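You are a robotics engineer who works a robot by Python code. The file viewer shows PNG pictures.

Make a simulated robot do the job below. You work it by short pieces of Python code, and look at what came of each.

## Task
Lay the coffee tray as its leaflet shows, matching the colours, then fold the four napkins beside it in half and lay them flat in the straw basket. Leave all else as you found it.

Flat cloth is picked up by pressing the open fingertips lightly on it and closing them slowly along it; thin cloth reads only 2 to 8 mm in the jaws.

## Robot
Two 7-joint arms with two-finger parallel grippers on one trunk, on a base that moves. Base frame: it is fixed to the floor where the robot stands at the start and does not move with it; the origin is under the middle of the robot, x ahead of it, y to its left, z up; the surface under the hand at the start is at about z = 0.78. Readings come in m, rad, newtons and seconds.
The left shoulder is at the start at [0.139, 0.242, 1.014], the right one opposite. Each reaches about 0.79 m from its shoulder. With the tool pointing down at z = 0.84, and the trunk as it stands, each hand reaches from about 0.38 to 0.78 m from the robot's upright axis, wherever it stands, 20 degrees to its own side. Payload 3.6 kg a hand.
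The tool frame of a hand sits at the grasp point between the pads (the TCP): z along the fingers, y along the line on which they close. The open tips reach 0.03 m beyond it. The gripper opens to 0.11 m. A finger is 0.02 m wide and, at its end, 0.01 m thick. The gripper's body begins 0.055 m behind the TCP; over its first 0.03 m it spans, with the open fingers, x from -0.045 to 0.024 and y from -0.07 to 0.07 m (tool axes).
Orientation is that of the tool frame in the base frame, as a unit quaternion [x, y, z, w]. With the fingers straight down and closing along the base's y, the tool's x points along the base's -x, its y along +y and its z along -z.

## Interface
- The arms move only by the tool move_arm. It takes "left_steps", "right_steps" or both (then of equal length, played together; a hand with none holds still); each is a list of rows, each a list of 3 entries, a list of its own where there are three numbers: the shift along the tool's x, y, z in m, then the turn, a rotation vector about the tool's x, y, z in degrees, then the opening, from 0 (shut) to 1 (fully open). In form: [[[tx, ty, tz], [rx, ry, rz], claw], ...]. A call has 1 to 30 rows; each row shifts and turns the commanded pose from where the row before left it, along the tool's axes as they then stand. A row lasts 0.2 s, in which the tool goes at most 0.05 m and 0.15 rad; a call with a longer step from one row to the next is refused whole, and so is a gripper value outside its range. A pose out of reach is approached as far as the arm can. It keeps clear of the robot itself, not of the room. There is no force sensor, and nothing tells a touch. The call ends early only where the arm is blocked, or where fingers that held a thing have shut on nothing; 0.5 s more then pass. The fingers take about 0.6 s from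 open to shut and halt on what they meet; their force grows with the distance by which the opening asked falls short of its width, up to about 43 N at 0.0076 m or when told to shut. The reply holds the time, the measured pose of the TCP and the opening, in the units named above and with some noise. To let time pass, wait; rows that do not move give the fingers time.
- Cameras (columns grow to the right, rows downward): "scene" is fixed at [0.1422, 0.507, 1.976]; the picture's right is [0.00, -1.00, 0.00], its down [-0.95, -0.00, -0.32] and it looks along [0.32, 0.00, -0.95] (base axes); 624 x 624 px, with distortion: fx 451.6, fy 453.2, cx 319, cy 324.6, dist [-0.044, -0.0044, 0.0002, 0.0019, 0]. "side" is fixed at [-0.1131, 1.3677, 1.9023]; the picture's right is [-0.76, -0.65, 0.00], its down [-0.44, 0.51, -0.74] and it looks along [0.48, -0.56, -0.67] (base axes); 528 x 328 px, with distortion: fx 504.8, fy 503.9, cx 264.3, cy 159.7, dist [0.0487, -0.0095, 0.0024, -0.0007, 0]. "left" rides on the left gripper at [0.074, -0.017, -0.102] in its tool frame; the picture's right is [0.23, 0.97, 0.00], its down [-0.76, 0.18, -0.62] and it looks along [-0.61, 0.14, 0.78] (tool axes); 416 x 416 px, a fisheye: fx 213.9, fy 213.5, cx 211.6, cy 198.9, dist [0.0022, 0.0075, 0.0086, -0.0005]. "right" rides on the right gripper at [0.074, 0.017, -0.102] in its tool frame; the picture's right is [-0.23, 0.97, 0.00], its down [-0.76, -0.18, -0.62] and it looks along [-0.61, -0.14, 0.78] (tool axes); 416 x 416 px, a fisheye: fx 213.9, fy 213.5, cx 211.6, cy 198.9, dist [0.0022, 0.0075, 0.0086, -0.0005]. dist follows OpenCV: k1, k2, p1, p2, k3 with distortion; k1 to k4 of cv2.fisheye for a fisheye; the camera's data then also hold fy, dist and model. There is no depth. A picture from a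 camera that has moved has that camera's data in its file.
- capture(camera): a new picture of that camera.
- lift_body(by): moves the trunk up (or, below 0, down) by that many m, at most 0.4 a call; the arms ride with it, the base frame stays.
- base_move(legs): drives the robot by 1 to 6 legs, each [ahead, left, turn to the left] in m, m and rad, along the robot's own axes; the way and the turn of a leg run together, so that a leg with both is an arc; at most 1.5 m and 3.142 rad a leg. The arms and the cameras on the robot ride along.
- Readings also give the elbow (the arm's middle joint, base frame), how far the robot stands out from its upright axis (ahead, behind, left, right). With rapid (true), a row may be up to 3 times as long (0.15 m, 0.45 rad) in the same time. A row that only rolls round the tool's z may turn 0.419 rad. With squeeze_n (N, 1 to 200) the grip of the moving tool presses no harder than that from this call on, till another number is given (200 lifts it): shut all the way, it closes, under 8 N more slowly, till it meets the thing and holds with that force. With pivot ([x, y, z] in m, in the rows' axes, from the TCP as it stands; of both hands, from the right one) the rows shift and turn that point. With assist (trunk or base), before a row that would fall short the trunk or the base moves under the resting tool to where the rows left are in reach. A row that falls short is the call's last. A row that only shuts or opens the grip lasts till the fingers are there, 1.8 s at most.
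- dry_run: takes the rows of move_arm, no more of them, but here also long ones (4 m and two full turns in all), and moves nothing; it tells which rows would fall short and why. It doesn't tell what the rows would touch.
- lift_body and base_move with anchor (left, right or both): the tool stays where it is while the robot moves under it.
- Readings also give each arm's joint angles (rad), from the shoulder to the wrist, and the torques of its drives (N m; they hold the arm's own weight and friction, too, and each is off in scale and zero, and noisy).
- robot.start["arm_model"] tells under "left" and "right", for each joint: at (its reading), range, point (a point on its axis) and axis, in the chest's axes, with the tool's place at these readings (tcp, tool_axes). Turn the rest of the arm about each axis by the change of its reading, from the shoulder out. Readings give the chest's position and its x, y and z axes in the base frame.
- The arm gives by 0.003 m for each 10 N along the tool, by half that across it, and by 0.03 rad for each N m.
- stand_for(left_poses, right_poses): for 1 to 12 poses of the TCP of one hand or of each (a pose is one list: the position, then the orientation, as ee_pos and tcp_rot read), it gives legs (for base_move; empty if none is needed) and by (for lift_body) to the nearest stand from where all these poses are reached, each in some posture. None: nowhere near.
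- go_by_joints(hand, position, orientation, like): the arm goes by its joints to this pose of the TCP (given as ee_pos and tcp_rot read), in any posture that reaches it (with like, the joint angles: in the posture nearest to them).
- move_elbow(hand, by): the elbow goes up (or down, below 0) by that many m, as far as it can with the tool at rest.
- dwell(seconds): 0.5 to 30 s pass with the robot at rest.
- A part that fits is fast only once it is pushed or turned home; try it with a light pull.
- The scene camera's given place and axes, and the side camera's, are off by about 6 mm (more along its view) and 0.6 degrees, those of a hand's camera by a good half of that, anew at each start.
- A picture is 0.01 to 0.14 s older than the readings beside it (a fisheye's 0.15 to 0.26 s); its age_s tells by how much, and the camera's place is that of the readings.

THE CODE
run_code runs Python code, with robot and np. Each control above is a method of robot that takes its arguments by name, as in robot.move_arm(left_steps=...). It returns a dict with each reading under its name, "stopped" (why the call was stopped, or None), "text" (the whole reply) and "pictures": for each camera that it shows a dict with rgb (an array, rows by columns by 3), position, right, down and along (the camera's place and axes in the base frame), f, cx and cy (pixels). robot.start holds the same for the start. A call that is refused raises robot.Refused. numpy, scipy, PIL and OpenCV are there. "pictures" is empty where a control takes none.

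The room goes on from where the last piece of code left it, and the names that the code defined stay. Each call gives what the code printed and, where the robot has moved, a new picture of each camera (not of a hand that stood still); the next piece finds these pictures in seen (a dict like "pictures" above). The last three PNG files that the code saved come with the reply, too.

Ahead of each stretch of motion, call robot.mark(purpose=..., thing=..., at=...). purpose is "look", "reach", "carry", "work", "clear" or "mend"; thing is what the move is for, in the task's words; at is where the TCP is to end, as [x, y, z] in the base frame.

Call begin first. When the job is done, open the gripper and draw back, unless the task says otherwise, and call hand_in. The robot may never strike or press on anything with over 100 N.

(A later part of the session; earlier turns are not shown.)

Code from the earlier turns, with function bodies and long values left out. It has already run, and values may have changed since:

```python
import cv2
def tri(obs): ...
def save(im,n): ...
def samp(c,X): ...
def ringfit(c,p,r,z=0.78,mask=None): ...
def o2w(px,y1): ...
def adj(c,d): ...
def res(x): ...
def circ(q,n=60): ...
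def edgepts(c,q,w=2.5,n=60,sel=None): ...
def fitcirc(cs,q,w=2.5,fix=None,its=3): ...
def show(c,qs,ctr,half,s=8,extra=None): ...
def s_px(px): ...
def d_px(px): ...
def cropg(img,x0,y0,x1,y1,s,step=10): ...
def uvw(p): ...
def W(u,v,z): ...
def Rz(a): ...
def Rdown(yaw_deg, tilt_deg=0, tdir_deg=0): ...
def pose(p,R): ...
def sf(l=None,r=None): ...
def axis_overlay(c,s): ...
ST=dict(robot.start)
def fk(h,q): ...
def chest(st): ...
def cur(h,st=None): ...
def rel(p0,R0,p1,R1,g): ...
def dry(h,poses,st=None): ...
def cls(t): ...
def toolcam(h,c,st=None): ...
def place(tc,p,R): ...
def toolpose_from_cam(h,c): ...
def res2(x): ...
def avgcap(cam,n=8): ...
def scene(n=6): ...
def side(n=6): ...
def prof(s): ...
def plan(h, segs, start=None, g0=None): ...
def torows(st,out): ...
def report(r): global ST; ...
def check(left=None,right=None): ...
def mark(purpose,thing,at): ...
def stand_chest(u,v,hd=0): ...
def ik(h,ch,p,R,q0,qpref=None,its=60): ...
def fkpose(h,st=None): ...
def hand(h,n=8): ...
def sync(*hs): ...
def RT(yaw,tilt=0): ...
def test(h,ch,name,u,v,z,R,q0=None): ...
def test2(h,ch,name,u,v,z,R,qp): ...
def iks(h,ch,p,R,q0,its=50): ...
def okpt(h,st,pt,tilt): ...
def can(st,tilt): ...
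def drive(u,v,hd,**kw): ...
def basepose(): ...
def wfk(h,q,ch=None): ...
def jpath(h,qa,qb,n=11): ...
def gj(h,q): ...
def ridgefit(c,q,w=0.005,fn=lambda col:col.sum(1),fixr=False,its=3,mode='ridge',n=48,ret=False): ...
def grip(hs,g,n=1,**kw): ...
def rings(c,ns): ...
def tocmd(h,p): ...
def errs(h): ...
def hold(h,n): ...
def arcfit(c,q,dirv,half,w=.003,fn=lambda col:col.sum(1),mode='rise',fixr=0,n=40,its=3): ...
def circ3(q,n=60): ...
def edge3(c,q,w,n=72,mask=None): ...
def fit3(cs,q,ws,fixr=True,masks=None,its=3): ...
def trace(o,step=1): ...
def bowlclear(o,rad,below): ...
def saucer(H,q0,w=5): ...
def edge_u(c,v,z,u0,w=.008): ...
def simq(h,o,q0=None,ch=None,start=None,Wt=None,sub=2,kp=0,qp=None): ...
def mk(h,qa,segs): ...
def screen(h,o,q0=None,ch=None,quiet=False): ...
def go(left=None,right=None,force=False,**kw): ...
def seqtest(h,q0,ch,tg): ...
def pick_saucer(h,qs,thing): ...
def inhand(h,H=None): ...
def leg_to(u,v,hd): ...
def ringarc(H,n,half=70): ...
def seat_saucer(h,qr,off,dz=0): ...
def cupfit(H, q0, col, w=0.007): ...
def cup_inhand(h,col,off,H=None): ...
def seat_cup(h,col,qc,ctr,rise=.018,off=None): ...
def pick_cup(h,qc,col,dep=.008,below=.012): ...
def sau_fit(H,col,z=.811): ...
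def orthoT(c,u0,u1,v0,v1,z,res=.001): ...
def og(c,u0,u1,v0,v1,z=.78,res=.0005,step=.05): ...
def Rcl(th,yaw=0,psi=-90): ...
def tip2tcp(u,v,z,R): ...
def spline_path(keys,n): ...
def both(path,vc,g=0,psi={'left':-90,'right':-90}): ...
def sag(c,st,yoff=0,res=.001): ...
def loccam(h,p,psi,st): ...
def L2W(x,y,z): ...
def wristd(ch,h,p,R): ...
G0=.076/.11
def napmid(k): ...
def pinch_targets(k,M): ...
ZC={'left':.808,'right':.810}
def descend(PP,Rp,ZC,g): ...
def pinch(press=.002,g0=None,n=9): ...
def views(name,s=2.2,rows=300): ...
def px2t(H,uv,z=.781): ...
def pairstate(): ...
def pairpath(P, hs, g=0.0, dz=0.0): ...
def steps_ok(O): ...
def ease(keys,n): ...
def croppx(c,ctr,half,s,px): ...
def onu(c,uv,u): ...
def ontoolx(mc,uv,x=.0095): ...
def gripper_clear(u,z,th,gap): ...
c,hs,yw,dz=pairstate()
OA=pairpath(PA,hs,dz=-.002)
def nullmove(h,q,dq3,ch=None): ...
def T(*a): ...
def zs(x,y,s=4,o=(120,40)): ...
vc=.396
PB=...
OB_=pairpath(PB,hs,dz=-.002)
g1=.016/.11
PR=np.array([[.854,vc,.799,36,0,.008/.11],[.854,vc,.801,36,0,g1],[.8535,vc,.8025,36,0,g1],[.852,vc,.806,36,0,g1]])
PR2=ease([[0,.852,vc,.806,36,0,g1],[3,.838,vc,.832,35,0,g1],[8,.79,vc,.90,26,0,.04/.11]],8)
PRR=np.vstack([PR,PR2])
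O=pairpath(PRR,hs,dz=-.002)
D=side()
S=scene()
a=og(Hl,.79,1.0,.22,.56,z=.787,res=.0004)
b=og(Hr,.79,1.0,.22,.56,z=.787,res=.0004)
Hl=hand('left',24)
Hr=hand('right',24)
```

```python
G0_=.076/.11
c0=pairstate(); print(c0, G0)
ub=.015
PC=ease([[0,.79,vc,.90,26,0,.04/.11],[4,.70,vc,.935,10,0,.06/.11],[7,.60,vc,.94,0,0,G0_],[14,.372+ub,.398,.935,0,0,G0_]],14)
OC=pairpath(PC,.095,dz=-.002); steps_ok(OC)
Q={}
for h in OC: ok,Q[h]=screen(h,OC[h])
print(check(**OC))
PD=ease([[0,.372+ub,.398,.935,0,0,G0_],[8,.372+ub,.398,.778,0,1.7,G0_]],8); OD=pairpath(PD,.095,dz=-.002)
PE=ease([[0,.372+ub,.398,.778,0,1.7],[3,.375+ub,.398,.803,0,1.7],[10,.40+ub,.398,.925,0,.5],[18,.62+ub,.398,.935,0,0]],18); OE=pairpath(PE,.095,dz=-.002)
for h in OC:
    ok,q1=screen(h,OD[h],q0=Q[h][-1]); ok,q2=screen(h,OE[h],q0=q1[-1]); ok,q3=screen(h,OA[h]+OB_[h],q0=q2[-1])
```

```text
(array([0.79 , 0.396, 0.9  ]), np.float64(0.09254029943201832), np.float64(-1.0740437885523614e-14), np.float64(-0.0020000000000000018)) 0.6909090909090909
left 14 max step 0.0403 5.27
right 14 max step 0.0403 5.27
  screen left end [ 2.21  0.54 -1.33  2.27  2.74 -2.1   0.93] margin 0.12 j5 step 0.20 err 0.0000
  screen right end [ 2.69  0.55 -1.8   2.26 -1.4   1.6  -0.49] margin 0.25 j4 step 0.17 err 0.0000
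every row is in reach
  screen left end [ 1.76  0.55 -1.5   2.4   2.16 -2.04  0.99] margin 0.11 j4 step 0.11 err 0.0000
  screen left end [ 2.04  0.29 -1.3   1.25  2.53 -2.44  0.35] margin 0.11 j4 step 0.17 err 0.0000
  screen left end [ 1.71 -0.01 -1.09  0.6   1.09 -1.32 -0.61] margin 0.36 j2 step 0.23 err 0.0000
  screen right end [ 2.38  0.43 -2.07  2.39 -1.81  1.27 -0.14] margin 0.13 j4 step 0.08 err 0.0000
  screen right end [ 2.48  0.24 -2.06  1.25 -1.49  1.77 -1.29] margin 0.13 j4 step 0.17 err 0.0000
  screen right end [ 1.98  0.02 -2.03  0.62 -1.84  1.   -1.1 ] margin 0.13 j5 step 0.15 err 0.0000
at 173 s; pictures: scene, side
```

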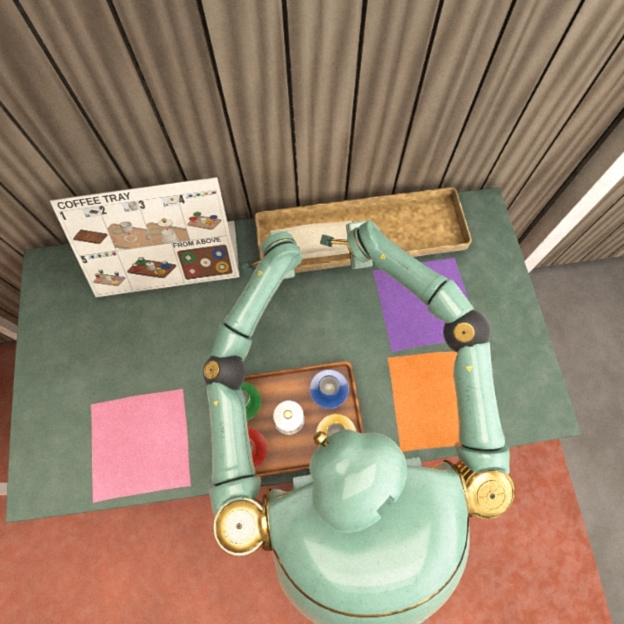

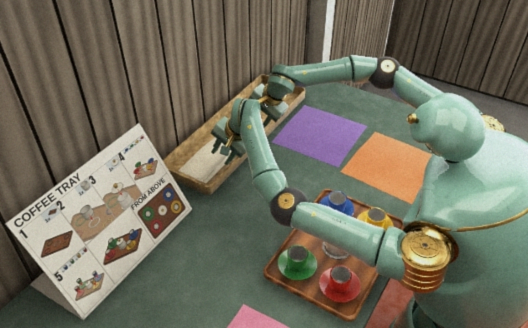

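```python
print(ST['stands out'])
S=scene(); 
save(og(S,-.5,.6,-.6,1.8,z=0.0,res=.002,step=.2),'n7_floor.png')
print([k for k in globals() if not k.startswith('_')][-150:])
```

```text
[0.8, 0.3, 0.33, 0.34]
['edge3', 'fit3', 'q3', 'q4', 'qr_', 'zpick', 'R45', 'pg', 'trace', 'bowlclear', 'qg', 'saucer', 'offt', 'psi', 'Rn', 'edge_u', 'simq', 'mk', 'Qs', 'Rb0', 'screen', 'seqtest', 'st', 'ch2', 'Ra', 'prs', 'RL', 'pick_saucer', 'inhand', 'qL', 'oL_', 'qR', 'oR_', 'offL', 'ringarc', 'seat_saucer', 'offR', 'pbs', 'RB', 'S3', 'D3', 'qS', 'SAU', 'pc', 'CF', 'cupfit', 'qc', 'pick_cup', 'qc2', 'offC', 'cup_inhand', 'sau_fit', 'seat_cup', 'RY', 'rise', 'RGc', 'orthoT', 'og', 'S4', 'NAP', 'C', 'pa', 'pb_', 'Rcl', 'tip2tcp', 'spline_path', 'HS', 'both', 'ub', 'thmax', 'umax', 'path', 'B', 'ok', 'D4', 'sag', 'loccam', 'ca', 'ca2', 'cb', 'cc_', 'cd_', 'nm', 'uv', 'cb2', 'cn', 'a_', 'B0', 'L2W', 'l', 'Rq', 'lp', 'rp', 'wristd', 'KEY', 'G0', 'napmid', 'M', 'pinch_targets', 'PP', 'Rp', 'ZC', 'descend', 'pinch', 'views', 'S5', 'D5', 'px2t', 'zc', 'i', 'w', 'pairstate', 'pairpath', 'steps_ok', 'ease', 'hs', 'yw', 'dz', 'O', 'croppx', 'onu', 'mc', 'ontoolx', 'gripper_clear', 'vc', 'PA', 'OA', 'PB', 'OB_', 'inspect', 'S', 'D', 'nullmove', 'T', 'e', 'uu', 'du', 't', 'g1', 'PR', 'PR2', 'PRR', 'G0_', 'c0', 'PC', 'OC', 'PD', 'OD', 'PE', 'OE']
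at 173 s; pictures: n7_floor.png
```

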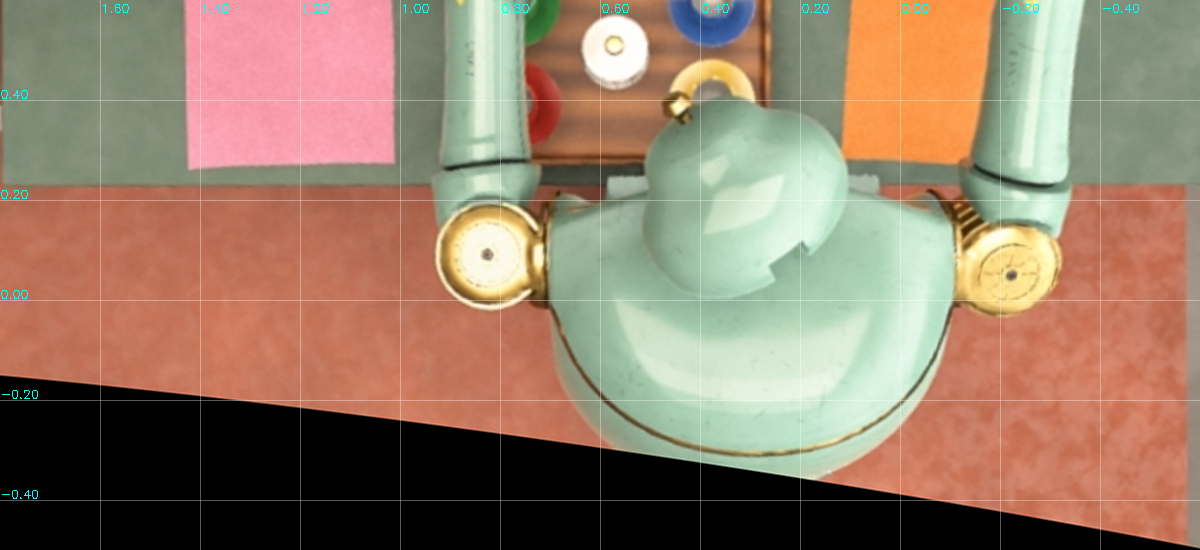

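```python
PC=ease([[0,.79,vc,.90,26,0,.04/.11],[4,.70,.398,.932,10,0,.06/.11],[7,.60,.403,.94,1,.5,G0_],[13,.417,.413,.935,0,1.7,G0_]],13)
OC=pairpath(PC,.095,dz=-.002); steps_ok(OC)
mark('reach','pink napkin',W(.372,.93,.81))
r=go(**OC)
r=drive(-.03,.915,0)
print(pairstate())
views('n8_hands.png',2,416)
```

```text
left 13 max step 0.0405 5.29
right 13 max step 0.0396 5.29
  screen left end [ 2.19  0.6  -1.34  2.21  2.74 -2.15  0.88] margin 0.13 j5 step 0.20 err 0.0000
  screen right end [ 2.66  0.49 -1.83  2.13 -1.43  1.61 -0.59] margin 0.31 j1 step 0.16 err 0.0000
t 175.9 stopped None base [-0.04, 0.3981, 0.149] chest [0.0776, 0.4139, 1.0199]
  left [0.3372 0.5622 0.9632] open 0.0754 q [ 2.21  0.6  -1.36  2.2   2.73 -2.13  0.86] elb [0.3  0.84 1.1 ]
  right [0.3707 0.3742 0.9676] open 0.0764 q [ 2.68  0.48 -1.85  2.13 -1.41  1.6  -0.61] elb [0.36 0.09 1.21]
  err left [ 1.1 -0.5  0.2] [ 0.07  0.09 -0.06]
  err right [ 1.4 -1.4  0.6] [-0.16 -0.01  0.26]
t 179.3 stopped None base [-0.1606, 0.9029, 0.146] chest [-0.042, 0.92, 1.0199]
  left [0.2178 1.0677 0.9634] open 0.0754 q [ 2.21  0.6  -1.36  2.2   2.73 -2.13  0.86] elb [0.18 1.35 1.1 ]
  right [0.2511 0.8799 0.9677] open 0.0764 q [ 2.68  0.48 -1.85  2.13 -1.41  1.6  -0.61] elb [0.24 0.6  1.21]
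base in table frame [-0.0301  0.9164 -0.0307]
(array([0.3727, 0.9296, 0.9363]), np.float64(0.0952415936852196), np.float64(1.665553510132057), np.float64(-0.002339921749665075))
at 179 s; pictures: scene, right, left, side, n8_hands.png
```

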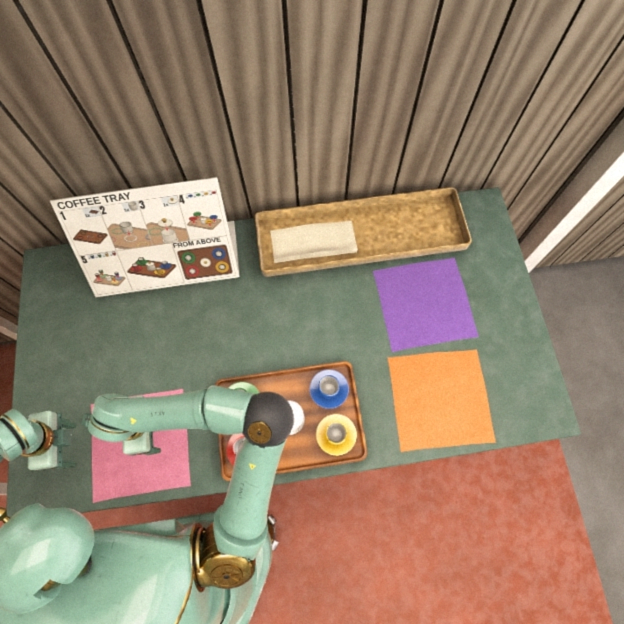

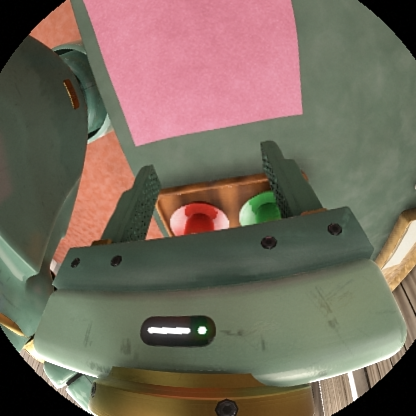

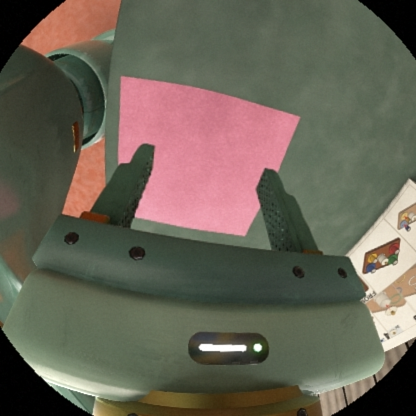

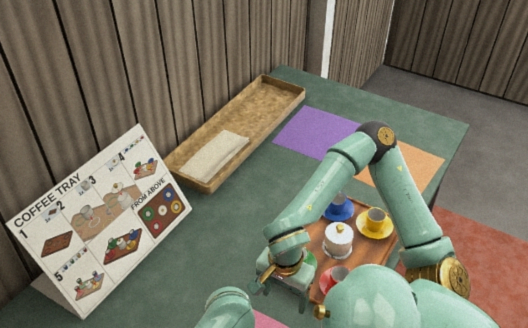

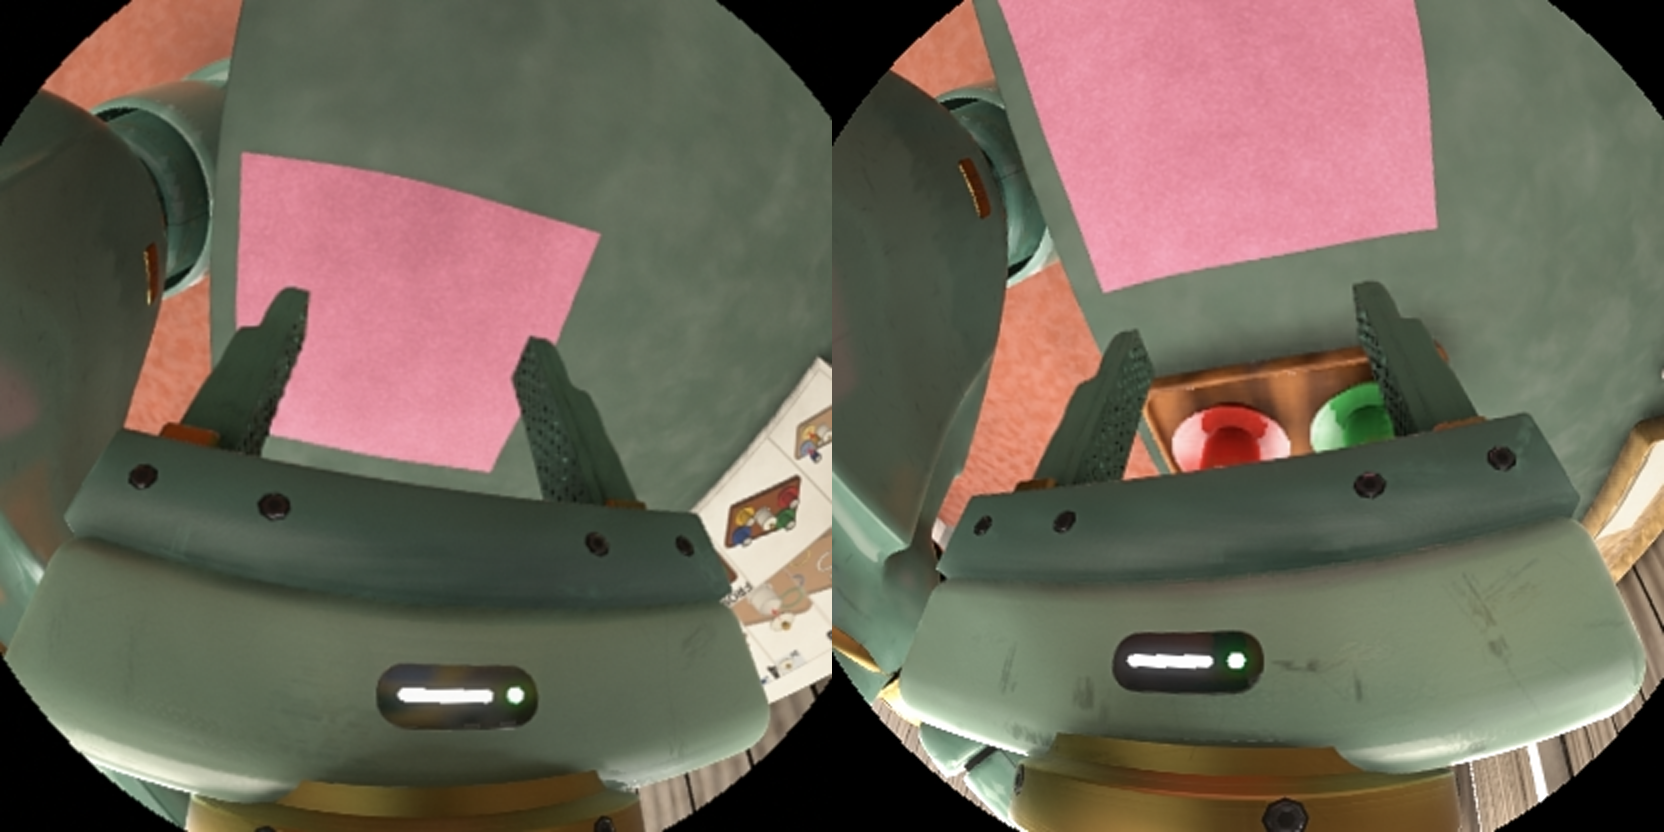

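```python
M=napmid('p'); PP,yw=pinch_targets('p',M); print({h:uvw(PP[h]) for h in PP},yw,ZC)
D=side(); S=scene()
save(np.vstack([cv2.resize(D['rgb'][110:210,155:275],None,fx=8,fy=8,interpolation=cv2.INTER_CUBIC),cv2.resize(S['rgb'][200:280,250:370],None,fx=8,fy=8,interpolation=cv2.INTER_CUBIC)]),'n9_cream.png')
```

```text
left [array([ 0.6, -3.8]), array([ 1.1, -2.5])] len 0.2506 dz -0.0008 mid [0.3687 1.052 ] fixed cam mid [0.3683 1.0554]
right [array([4.5, 0.6]), array([2.4, 0.5])] len 0.2536 dz 0.0024 mid [0.3796 0.8058] fixed cam mid [0.376  0.8049]
{'left': array([0.3696, 1.0221]), 'right': array([0.3787, 0.8358])} 1.7676807268520436 {'left': 0.808, 'right': 0.81}
at 179 s; pictures: n9_cream.png
```

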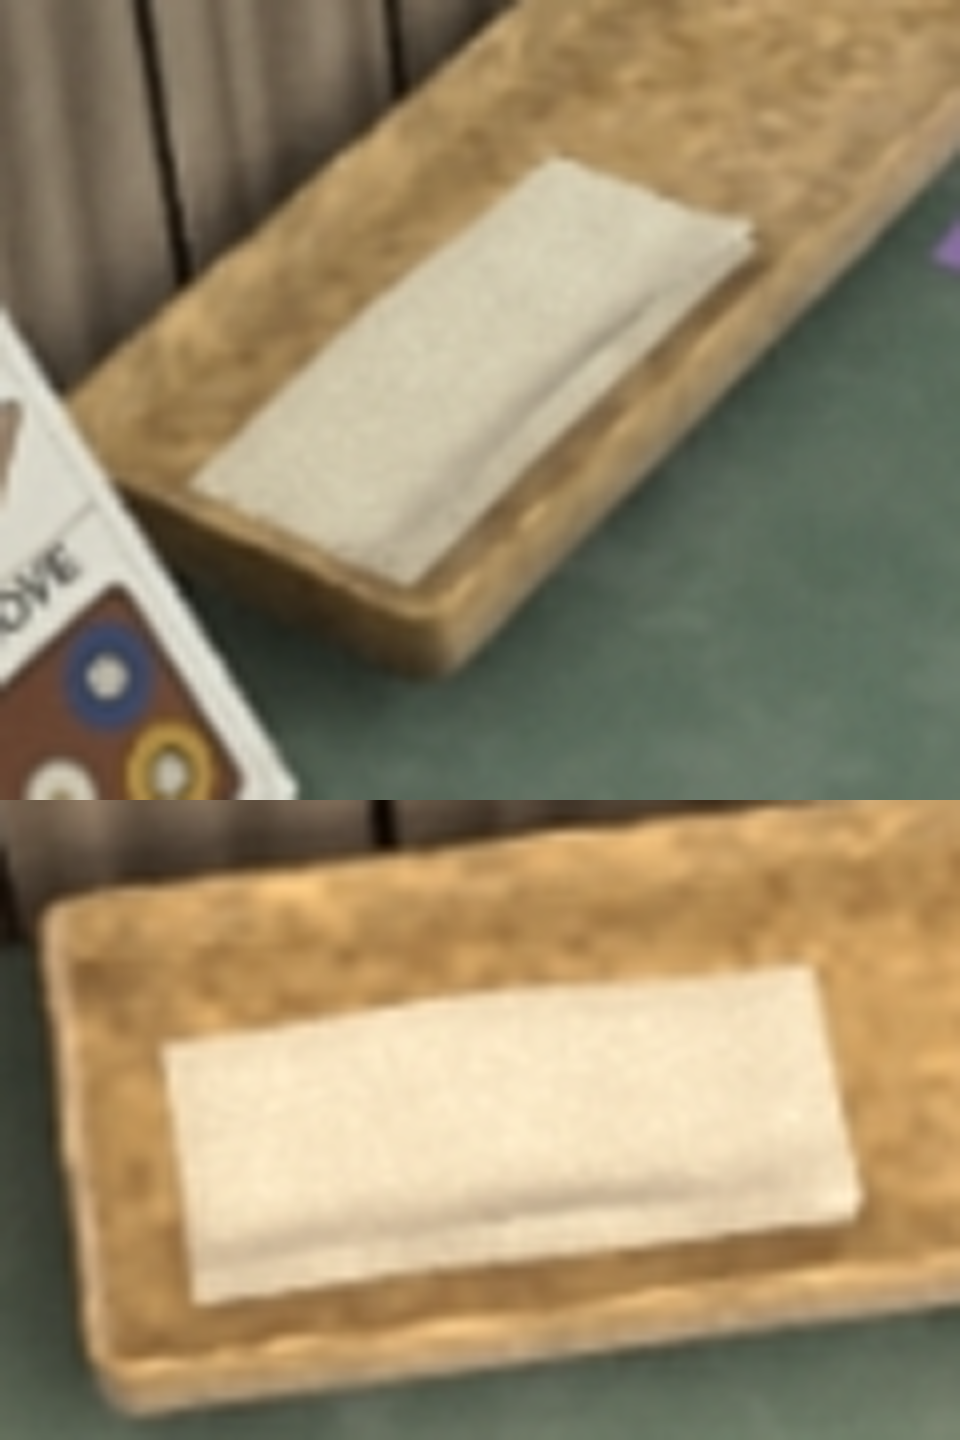

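```python
Rp=Rcl(0,yw)
mark('reach','pink napkin',[*((PP['left']+PP['right'])/2),.809])
descend(PP,Rp,ZC,G0)
views('n10_hands.png',2,300)
```

```text
screen left end [ 1.76  0.6  -1.48  2.32  2.17 -2.04  0.86] margin 0.17 j5 step 0.14 err 0.0000
  screen right end [ 2.37  0.39 -2.08  2.24 -1.75  1.26 -0.25] margin 0.27 j4 step 0.08 err 0.0000
t 181.3 stopped None base [-0.1605, 0.9026, 0.146] chest [-0.0427, 0.9194, 1.0198]
  left [0.2178 1.0648 0.811 ] open 0.0754 q [ 1.77  0.6  -1.48  2.32  2.18 -2.04  0.85] elb [0.19 1.35 0.98]
  right [0.2539 0.8816 0.8133] open 0.0761 q [ 2.37  0.39 -2.06  2.25 -1.76  1.28 -0.25] elb [0.29 0.63 1.13]
  err left [ 0.3 -0.1  3. ] [-0.07 -0.09 -0.29]
  err right [ 0.5 -0.3  3.3] [ 0.04 -0.48  0.12]
left fk [0.2172 1.0647 0.8111] fk-cmd [-0.3 -0.2  3.1] [-0.07 -0.01 -0.23] tq [10.25, -0.05, 3.68, 0.58, 0.3, 0.23, 0.06]
right fk [0.2532 0.8815 0.8133] fk-cmd [-0.2 -0.4  3.3] [-0.06 -0.59  0.24] tq [7.75, 0.46, 2.08, 0.33, 0.32, 0.05, 0.26]
at 181 s; pictures: scene, right, left, side, n10_hands.png
```

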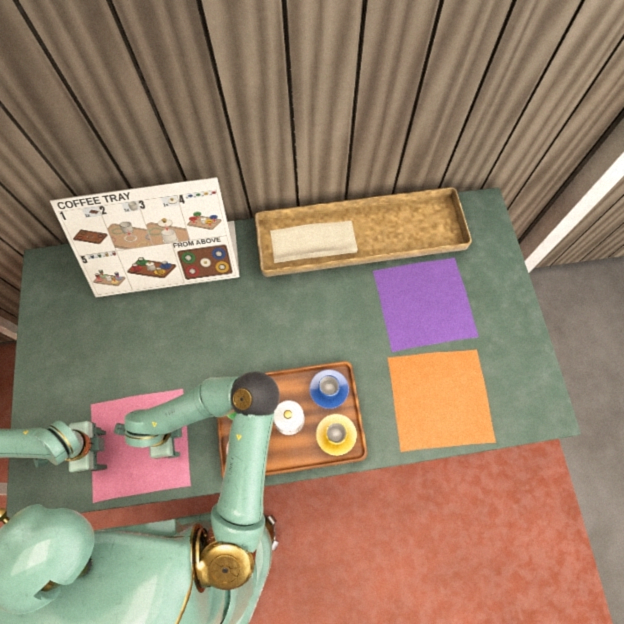

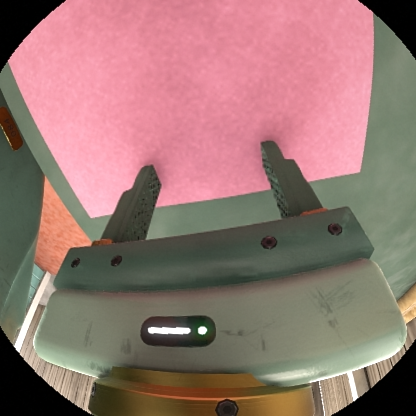

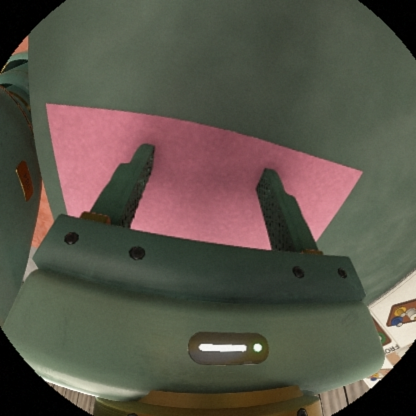

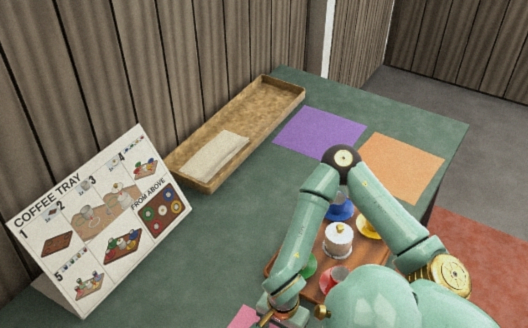

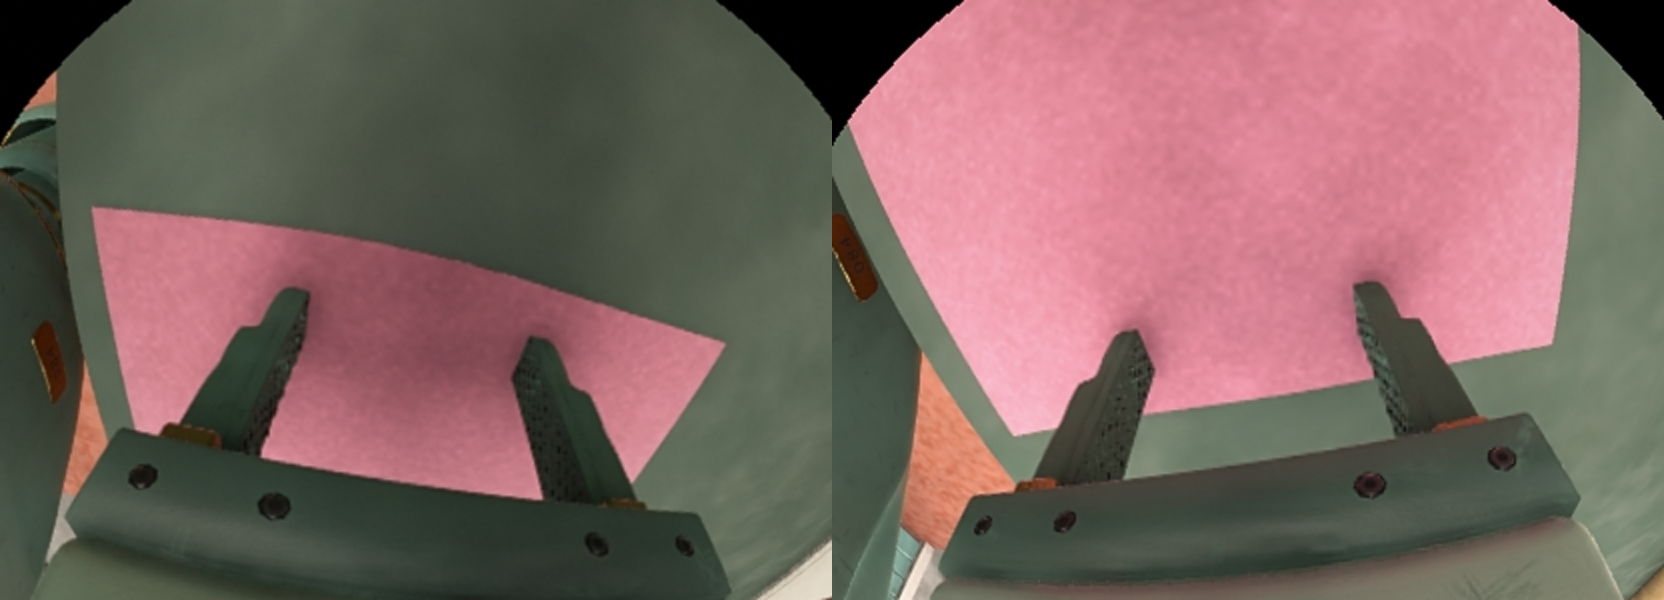

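```python
Hl=hand('left');Hr=hand('right')
for h,H,cs in(('left',Hl,[(46,103.2),(362.3,171.5)]),('right',Hr,[(90.5,218),(360,171.7)])):
    z=H['tp'][2]-.03; C=[px2t(H,c,z) for c in cs]; t=uvw(H['tp']); print(h,C,'mid-tcp',(C[0]+C[1])/2-t,'len',np.linalg.norm(C[0]-C[1]))
```

```text
left [array([0.2448, 1.0495]), array([0.4921, 1.0548])] mid-tcp [-0.0008  0.0303] len 0.2473617903031702
right [array([0.2571, 0.8034]), array([0.5057, 0.8081])] mid-tcp [ 0.003  -0.0298] len 0.2485995343801371
at 181 s; pictures: none, as the robot has not moved
```

```python
mark('work','pink napkin',[*((PP['left']+PP['right'])/2),.812])
pinch(press=.0043)
views('n11_hands.png',2,300)
```

```text
screen left end [ 1.76  0.6  -1.48  2.32  2.16 -2.04  0.85] margin 0.19 j4 step 0.02 err 0.0000
  screen right end [ 2.36  0.39 -2.07  2.24 -1.76  1.27 -0.25] margin 0.27 j4 step 0.01 err 0.0000
t 189.2 stopped None base [-0.1605, 0.9026, 0.146] chest [-0.0427, 0.9193, 1.0195]
  left [0.2171 1.0641 0.811 ] open 0.0023 q [ 1.77  0.6  -1.48  2.33  2.17 -2.04  0.85] elb [0.19 1.35 0.98]
  right [0.2543 0.8819 0.8133] open 0.0028 q [ 2.37  0.39 -2.06  2.24 -1.76  1.28 -0.26] elb [0.3  0.63 1.13]
  err left [-0.4 -0.8  3.8] [-0.06 -0.25 -0.29]
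  err right [ 0.9 -0.   4. ] [-0.13 -0.34  0.12]
left fk [0.2168 1.0641 0.8115] fk-cmd [-0.7 -0.8  4.3] [-0.02 -0.31 -0.36] tq [9.97, 1.16, 3.14, -0.25, -0.05, -0.39, -0.03]
right fk [0.2539 0.8819 0.8137] fk-cmd [ 0.4 -0.   4.4] [-0.1  -0.42  0.08] tq [7.27, 0.01, 1.98, 0.29, 0.5, 0.13, 0.25]
at 189 s; pictures: scene, right, left, side, n11_hands.png
```

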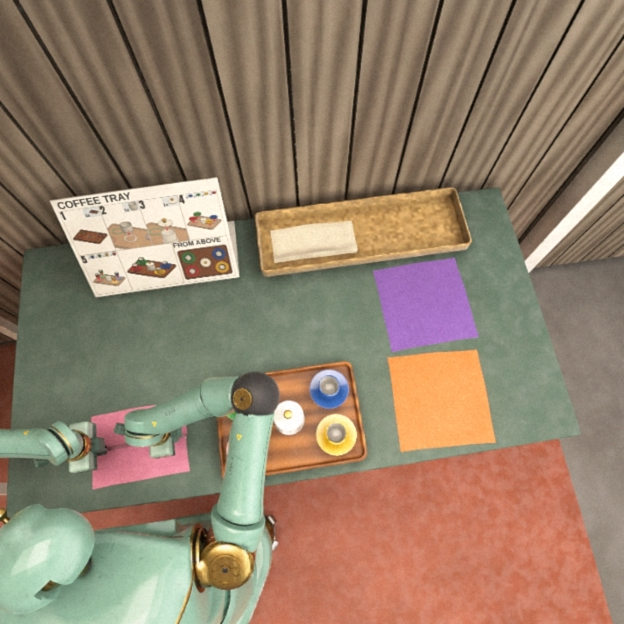

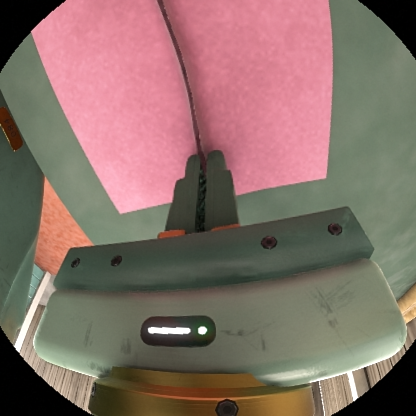

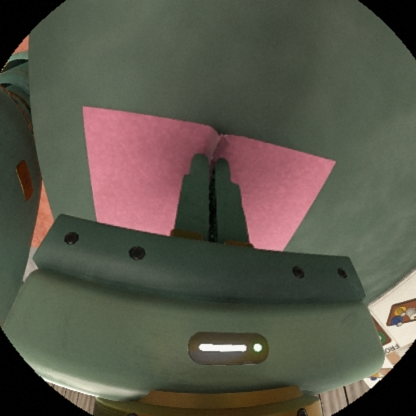

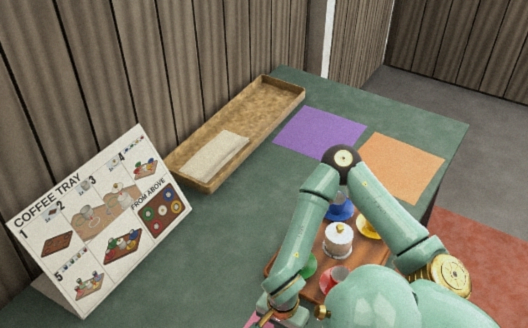

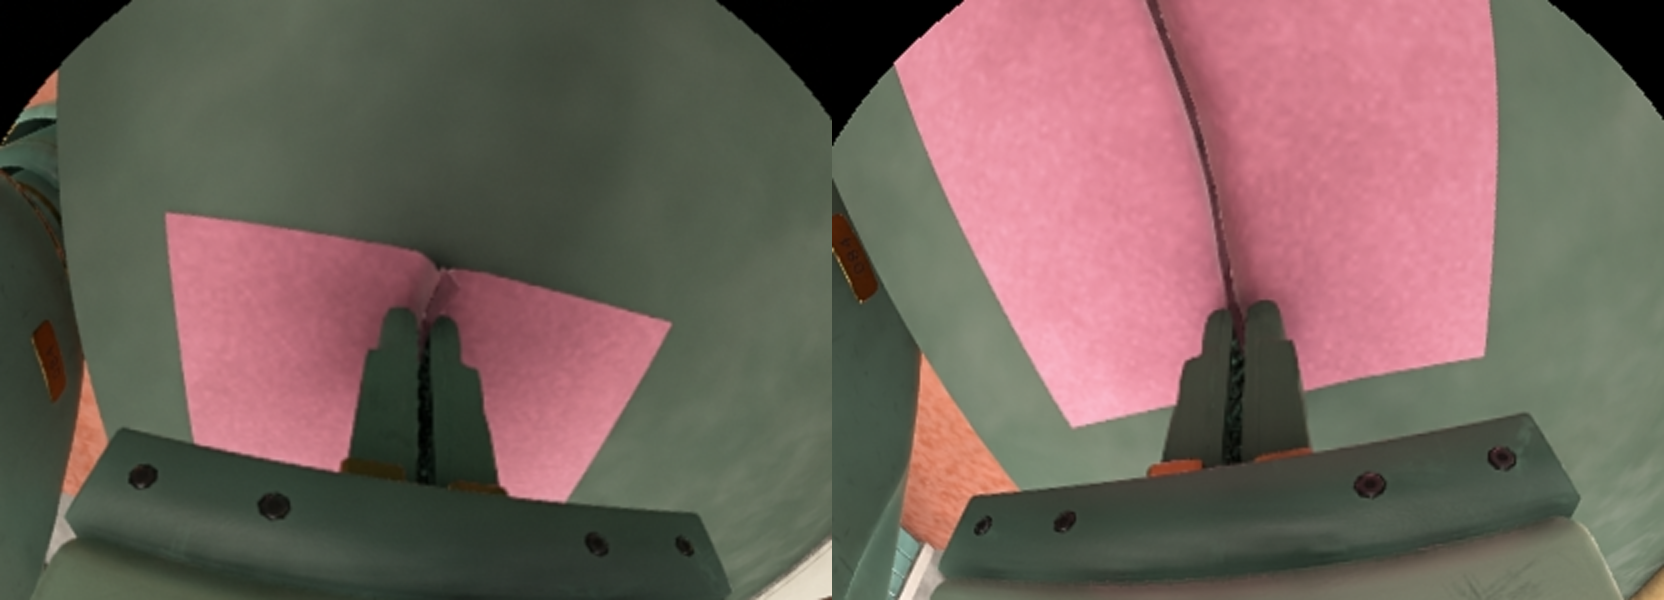

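```python
Hl=hand('left');Hr=hand('right')
for h,H,cs in(('left',Hl,[(82.8,106.2),(335.5,161)]),('right',Hr,[(119.8,213.8),(326.3,177.8)])):
    z=H['tp'][2]-.03; C=[px2t(H,c,z) for c in cs]; t=uvw(H['tp']); print(h,[np.round(c-t,4) for c in C])
c,hs,yw,dz=pairstate(); print(c,hs,yw,dz)
PE=ease([[0,*c,0,yw],[3,c[0],c[1],c[2]+.025,0,yw],[10,c[0]+.012,c[1],.905,0,yw*.6],[13,c[0]+.07,c[1]-.004,.932,0,yw*.3],[20,.60,.918,.937,0,0]],20)
OE=pairpath(PE,hs,dz=dz); steps_ok(OE)
mark('work','pink napkin',W(.60,.918,.967))
r=go(**OE)
views('n12_hands.png',2,416)
```

```text
left [array([-0.0917,  0.0283]), array([0.0913, 0.0321])]
right [array([-0.0869, -0.0325]), array([ 0.0926, -0.0285])]
[0.3742 0.9289 0.7783] 0.09321696653051142 2.770017190403955 -0.0010940679236363104
left 20 max step 0.0299 1.0
right 20 max step 0.0294 1.0
  screen left end [ 2.05  0.27 -1.32  1.18  2.52 -2.43  0.29] margin 0.19 j4 step 0.14 err 0.0000
  screen right end [ 2.47  0.2  -2.07  1.16 -1.48  1.79 -1.34] margin 0.27 j4 step 0.14 err 0.0000
t 193.7 stopped None base [-0.1605, 0.9026, 0.146] chest [-0.0413, 0.9196, 1.0193]
  left [0.4478 1.0871 0.9646] open 0.0023 q [ 2.05  0.27 -1.31  1.18  2.52 -2.42  0.3 ] elb [0.23 1.26 1.06]
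  right [0.4755 0.903  0.9673] open 0.0025 q [ 2.46  0.21 -2.07  1.16 -1.49  1.8  -1.34] elb [0.29 0.68 1.16]
  err left [ 0.8 -0.4 -1.3] [-0.16 -0.01  0.1 ]
  err right [ 1.5 -0.1 -0.8] [-0.01  0.16 -0.15]
at 194 s; pictures: scene, right, left, side, n12_hands.png
```

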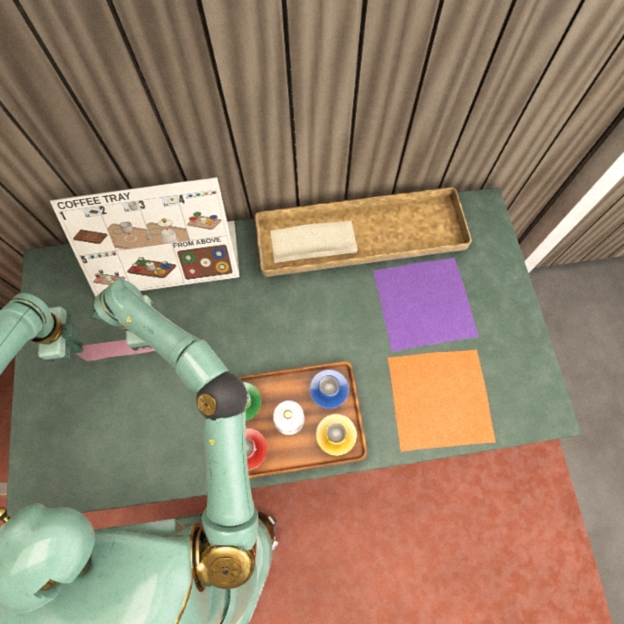

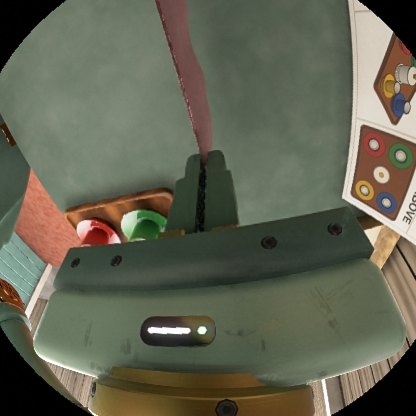

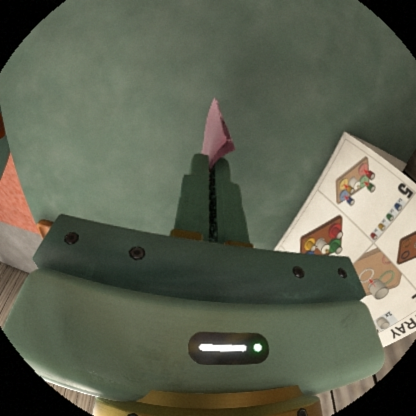

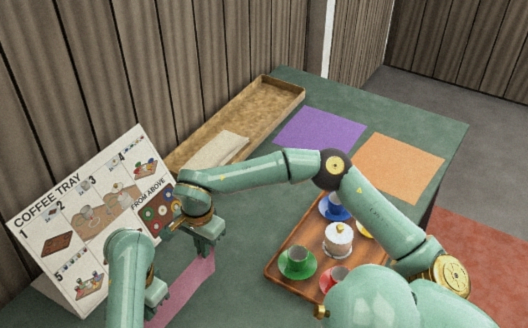

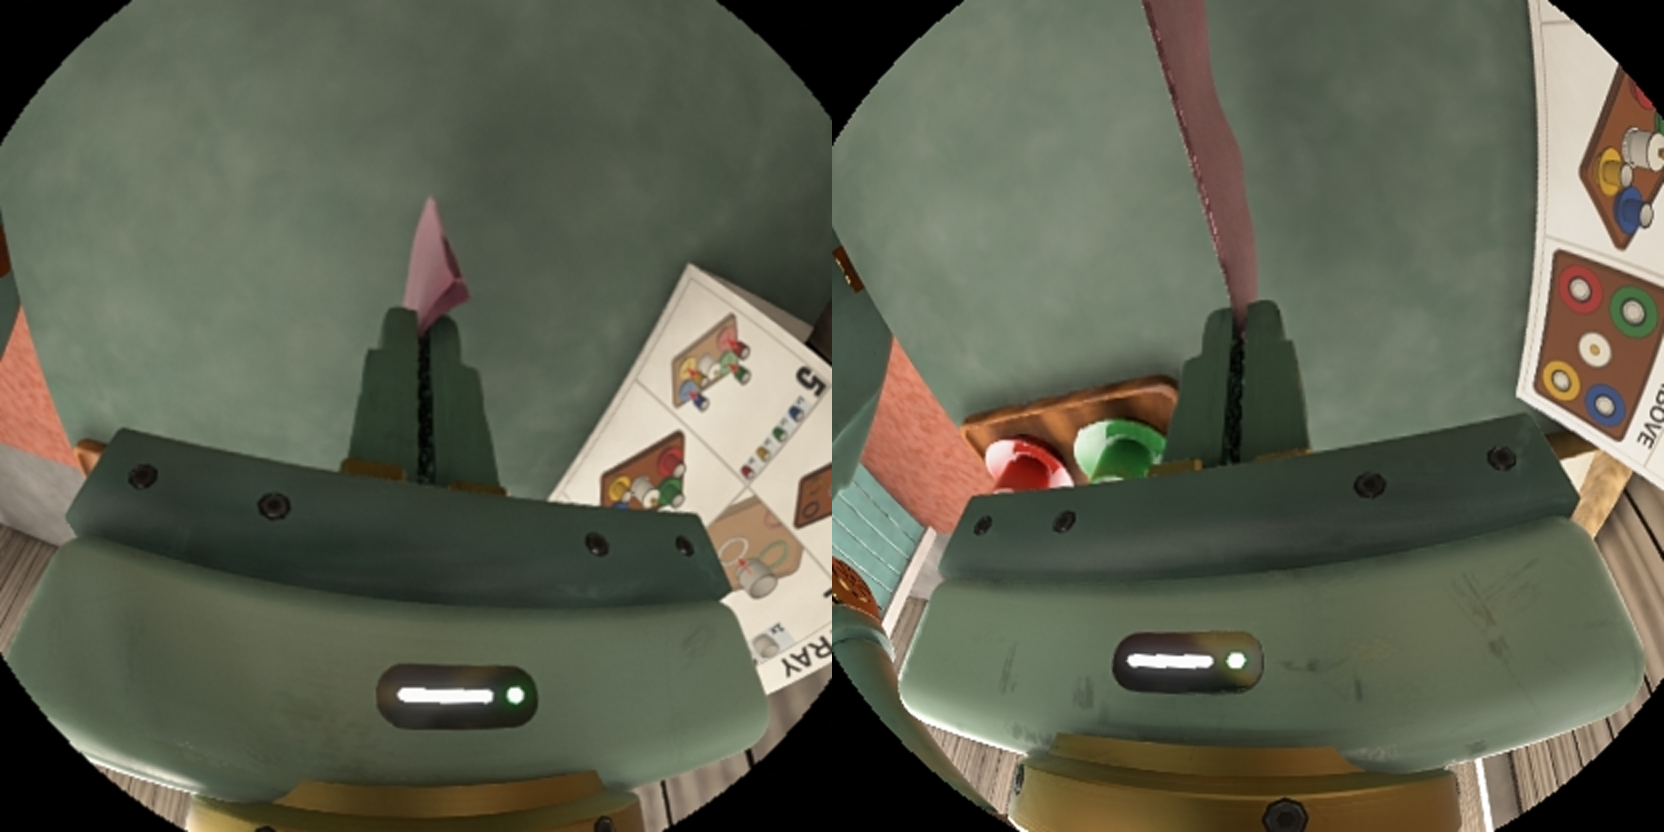

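```python
mark('carry','pink napkin',W(.645,.396,.967))
r=drive(.015,.395,0)
print(pairstate())
Hl,Hr=views('n13_hands.png',2,416)
D=side(); save(cv2.resize(D['rgb'][90:260,150:390],None,fx=5,fy=5,interpolation=cv2.INTER_CUBIC),'n13_side.png')
S=scene(); save(cv2.resize(S['rgb'][200:350,240:420],None,fx=6,fy=6,interpolation=cv2.INTER_CUBIC),'n13_scene.png')
```

```text
t 197.4 stopped None base [-0.0387, 0.3886, 0.151] chest [0.0799, 0.411, 1.0195]
  left [0.568  0.5812 0.9644] open 0.0023 q [ 2.05  0.27 -1.31  1.19  2.52 -2.42  0.3 ] elb [0.35 0.75 1.06]
  right [0.5964 0.3969 0.9663] open 0.0025 q [ 2.46  0.21 -2.07  1.17 -1.49  1.79 -1.33] elb [0.41 0.18 1.16]
base in table frame [0.0167 0.3944 0.3226]
(array([0.6465, 0.3995, 0.9361]), np.float64(0.09300259299626909), np.float64(0.39060077058736453), np.float64(-0.0006676525510015963))
at 198 s; pictures: scene, right, left, side, n13_hands.png, n13_side.png, n13_scene.png
```

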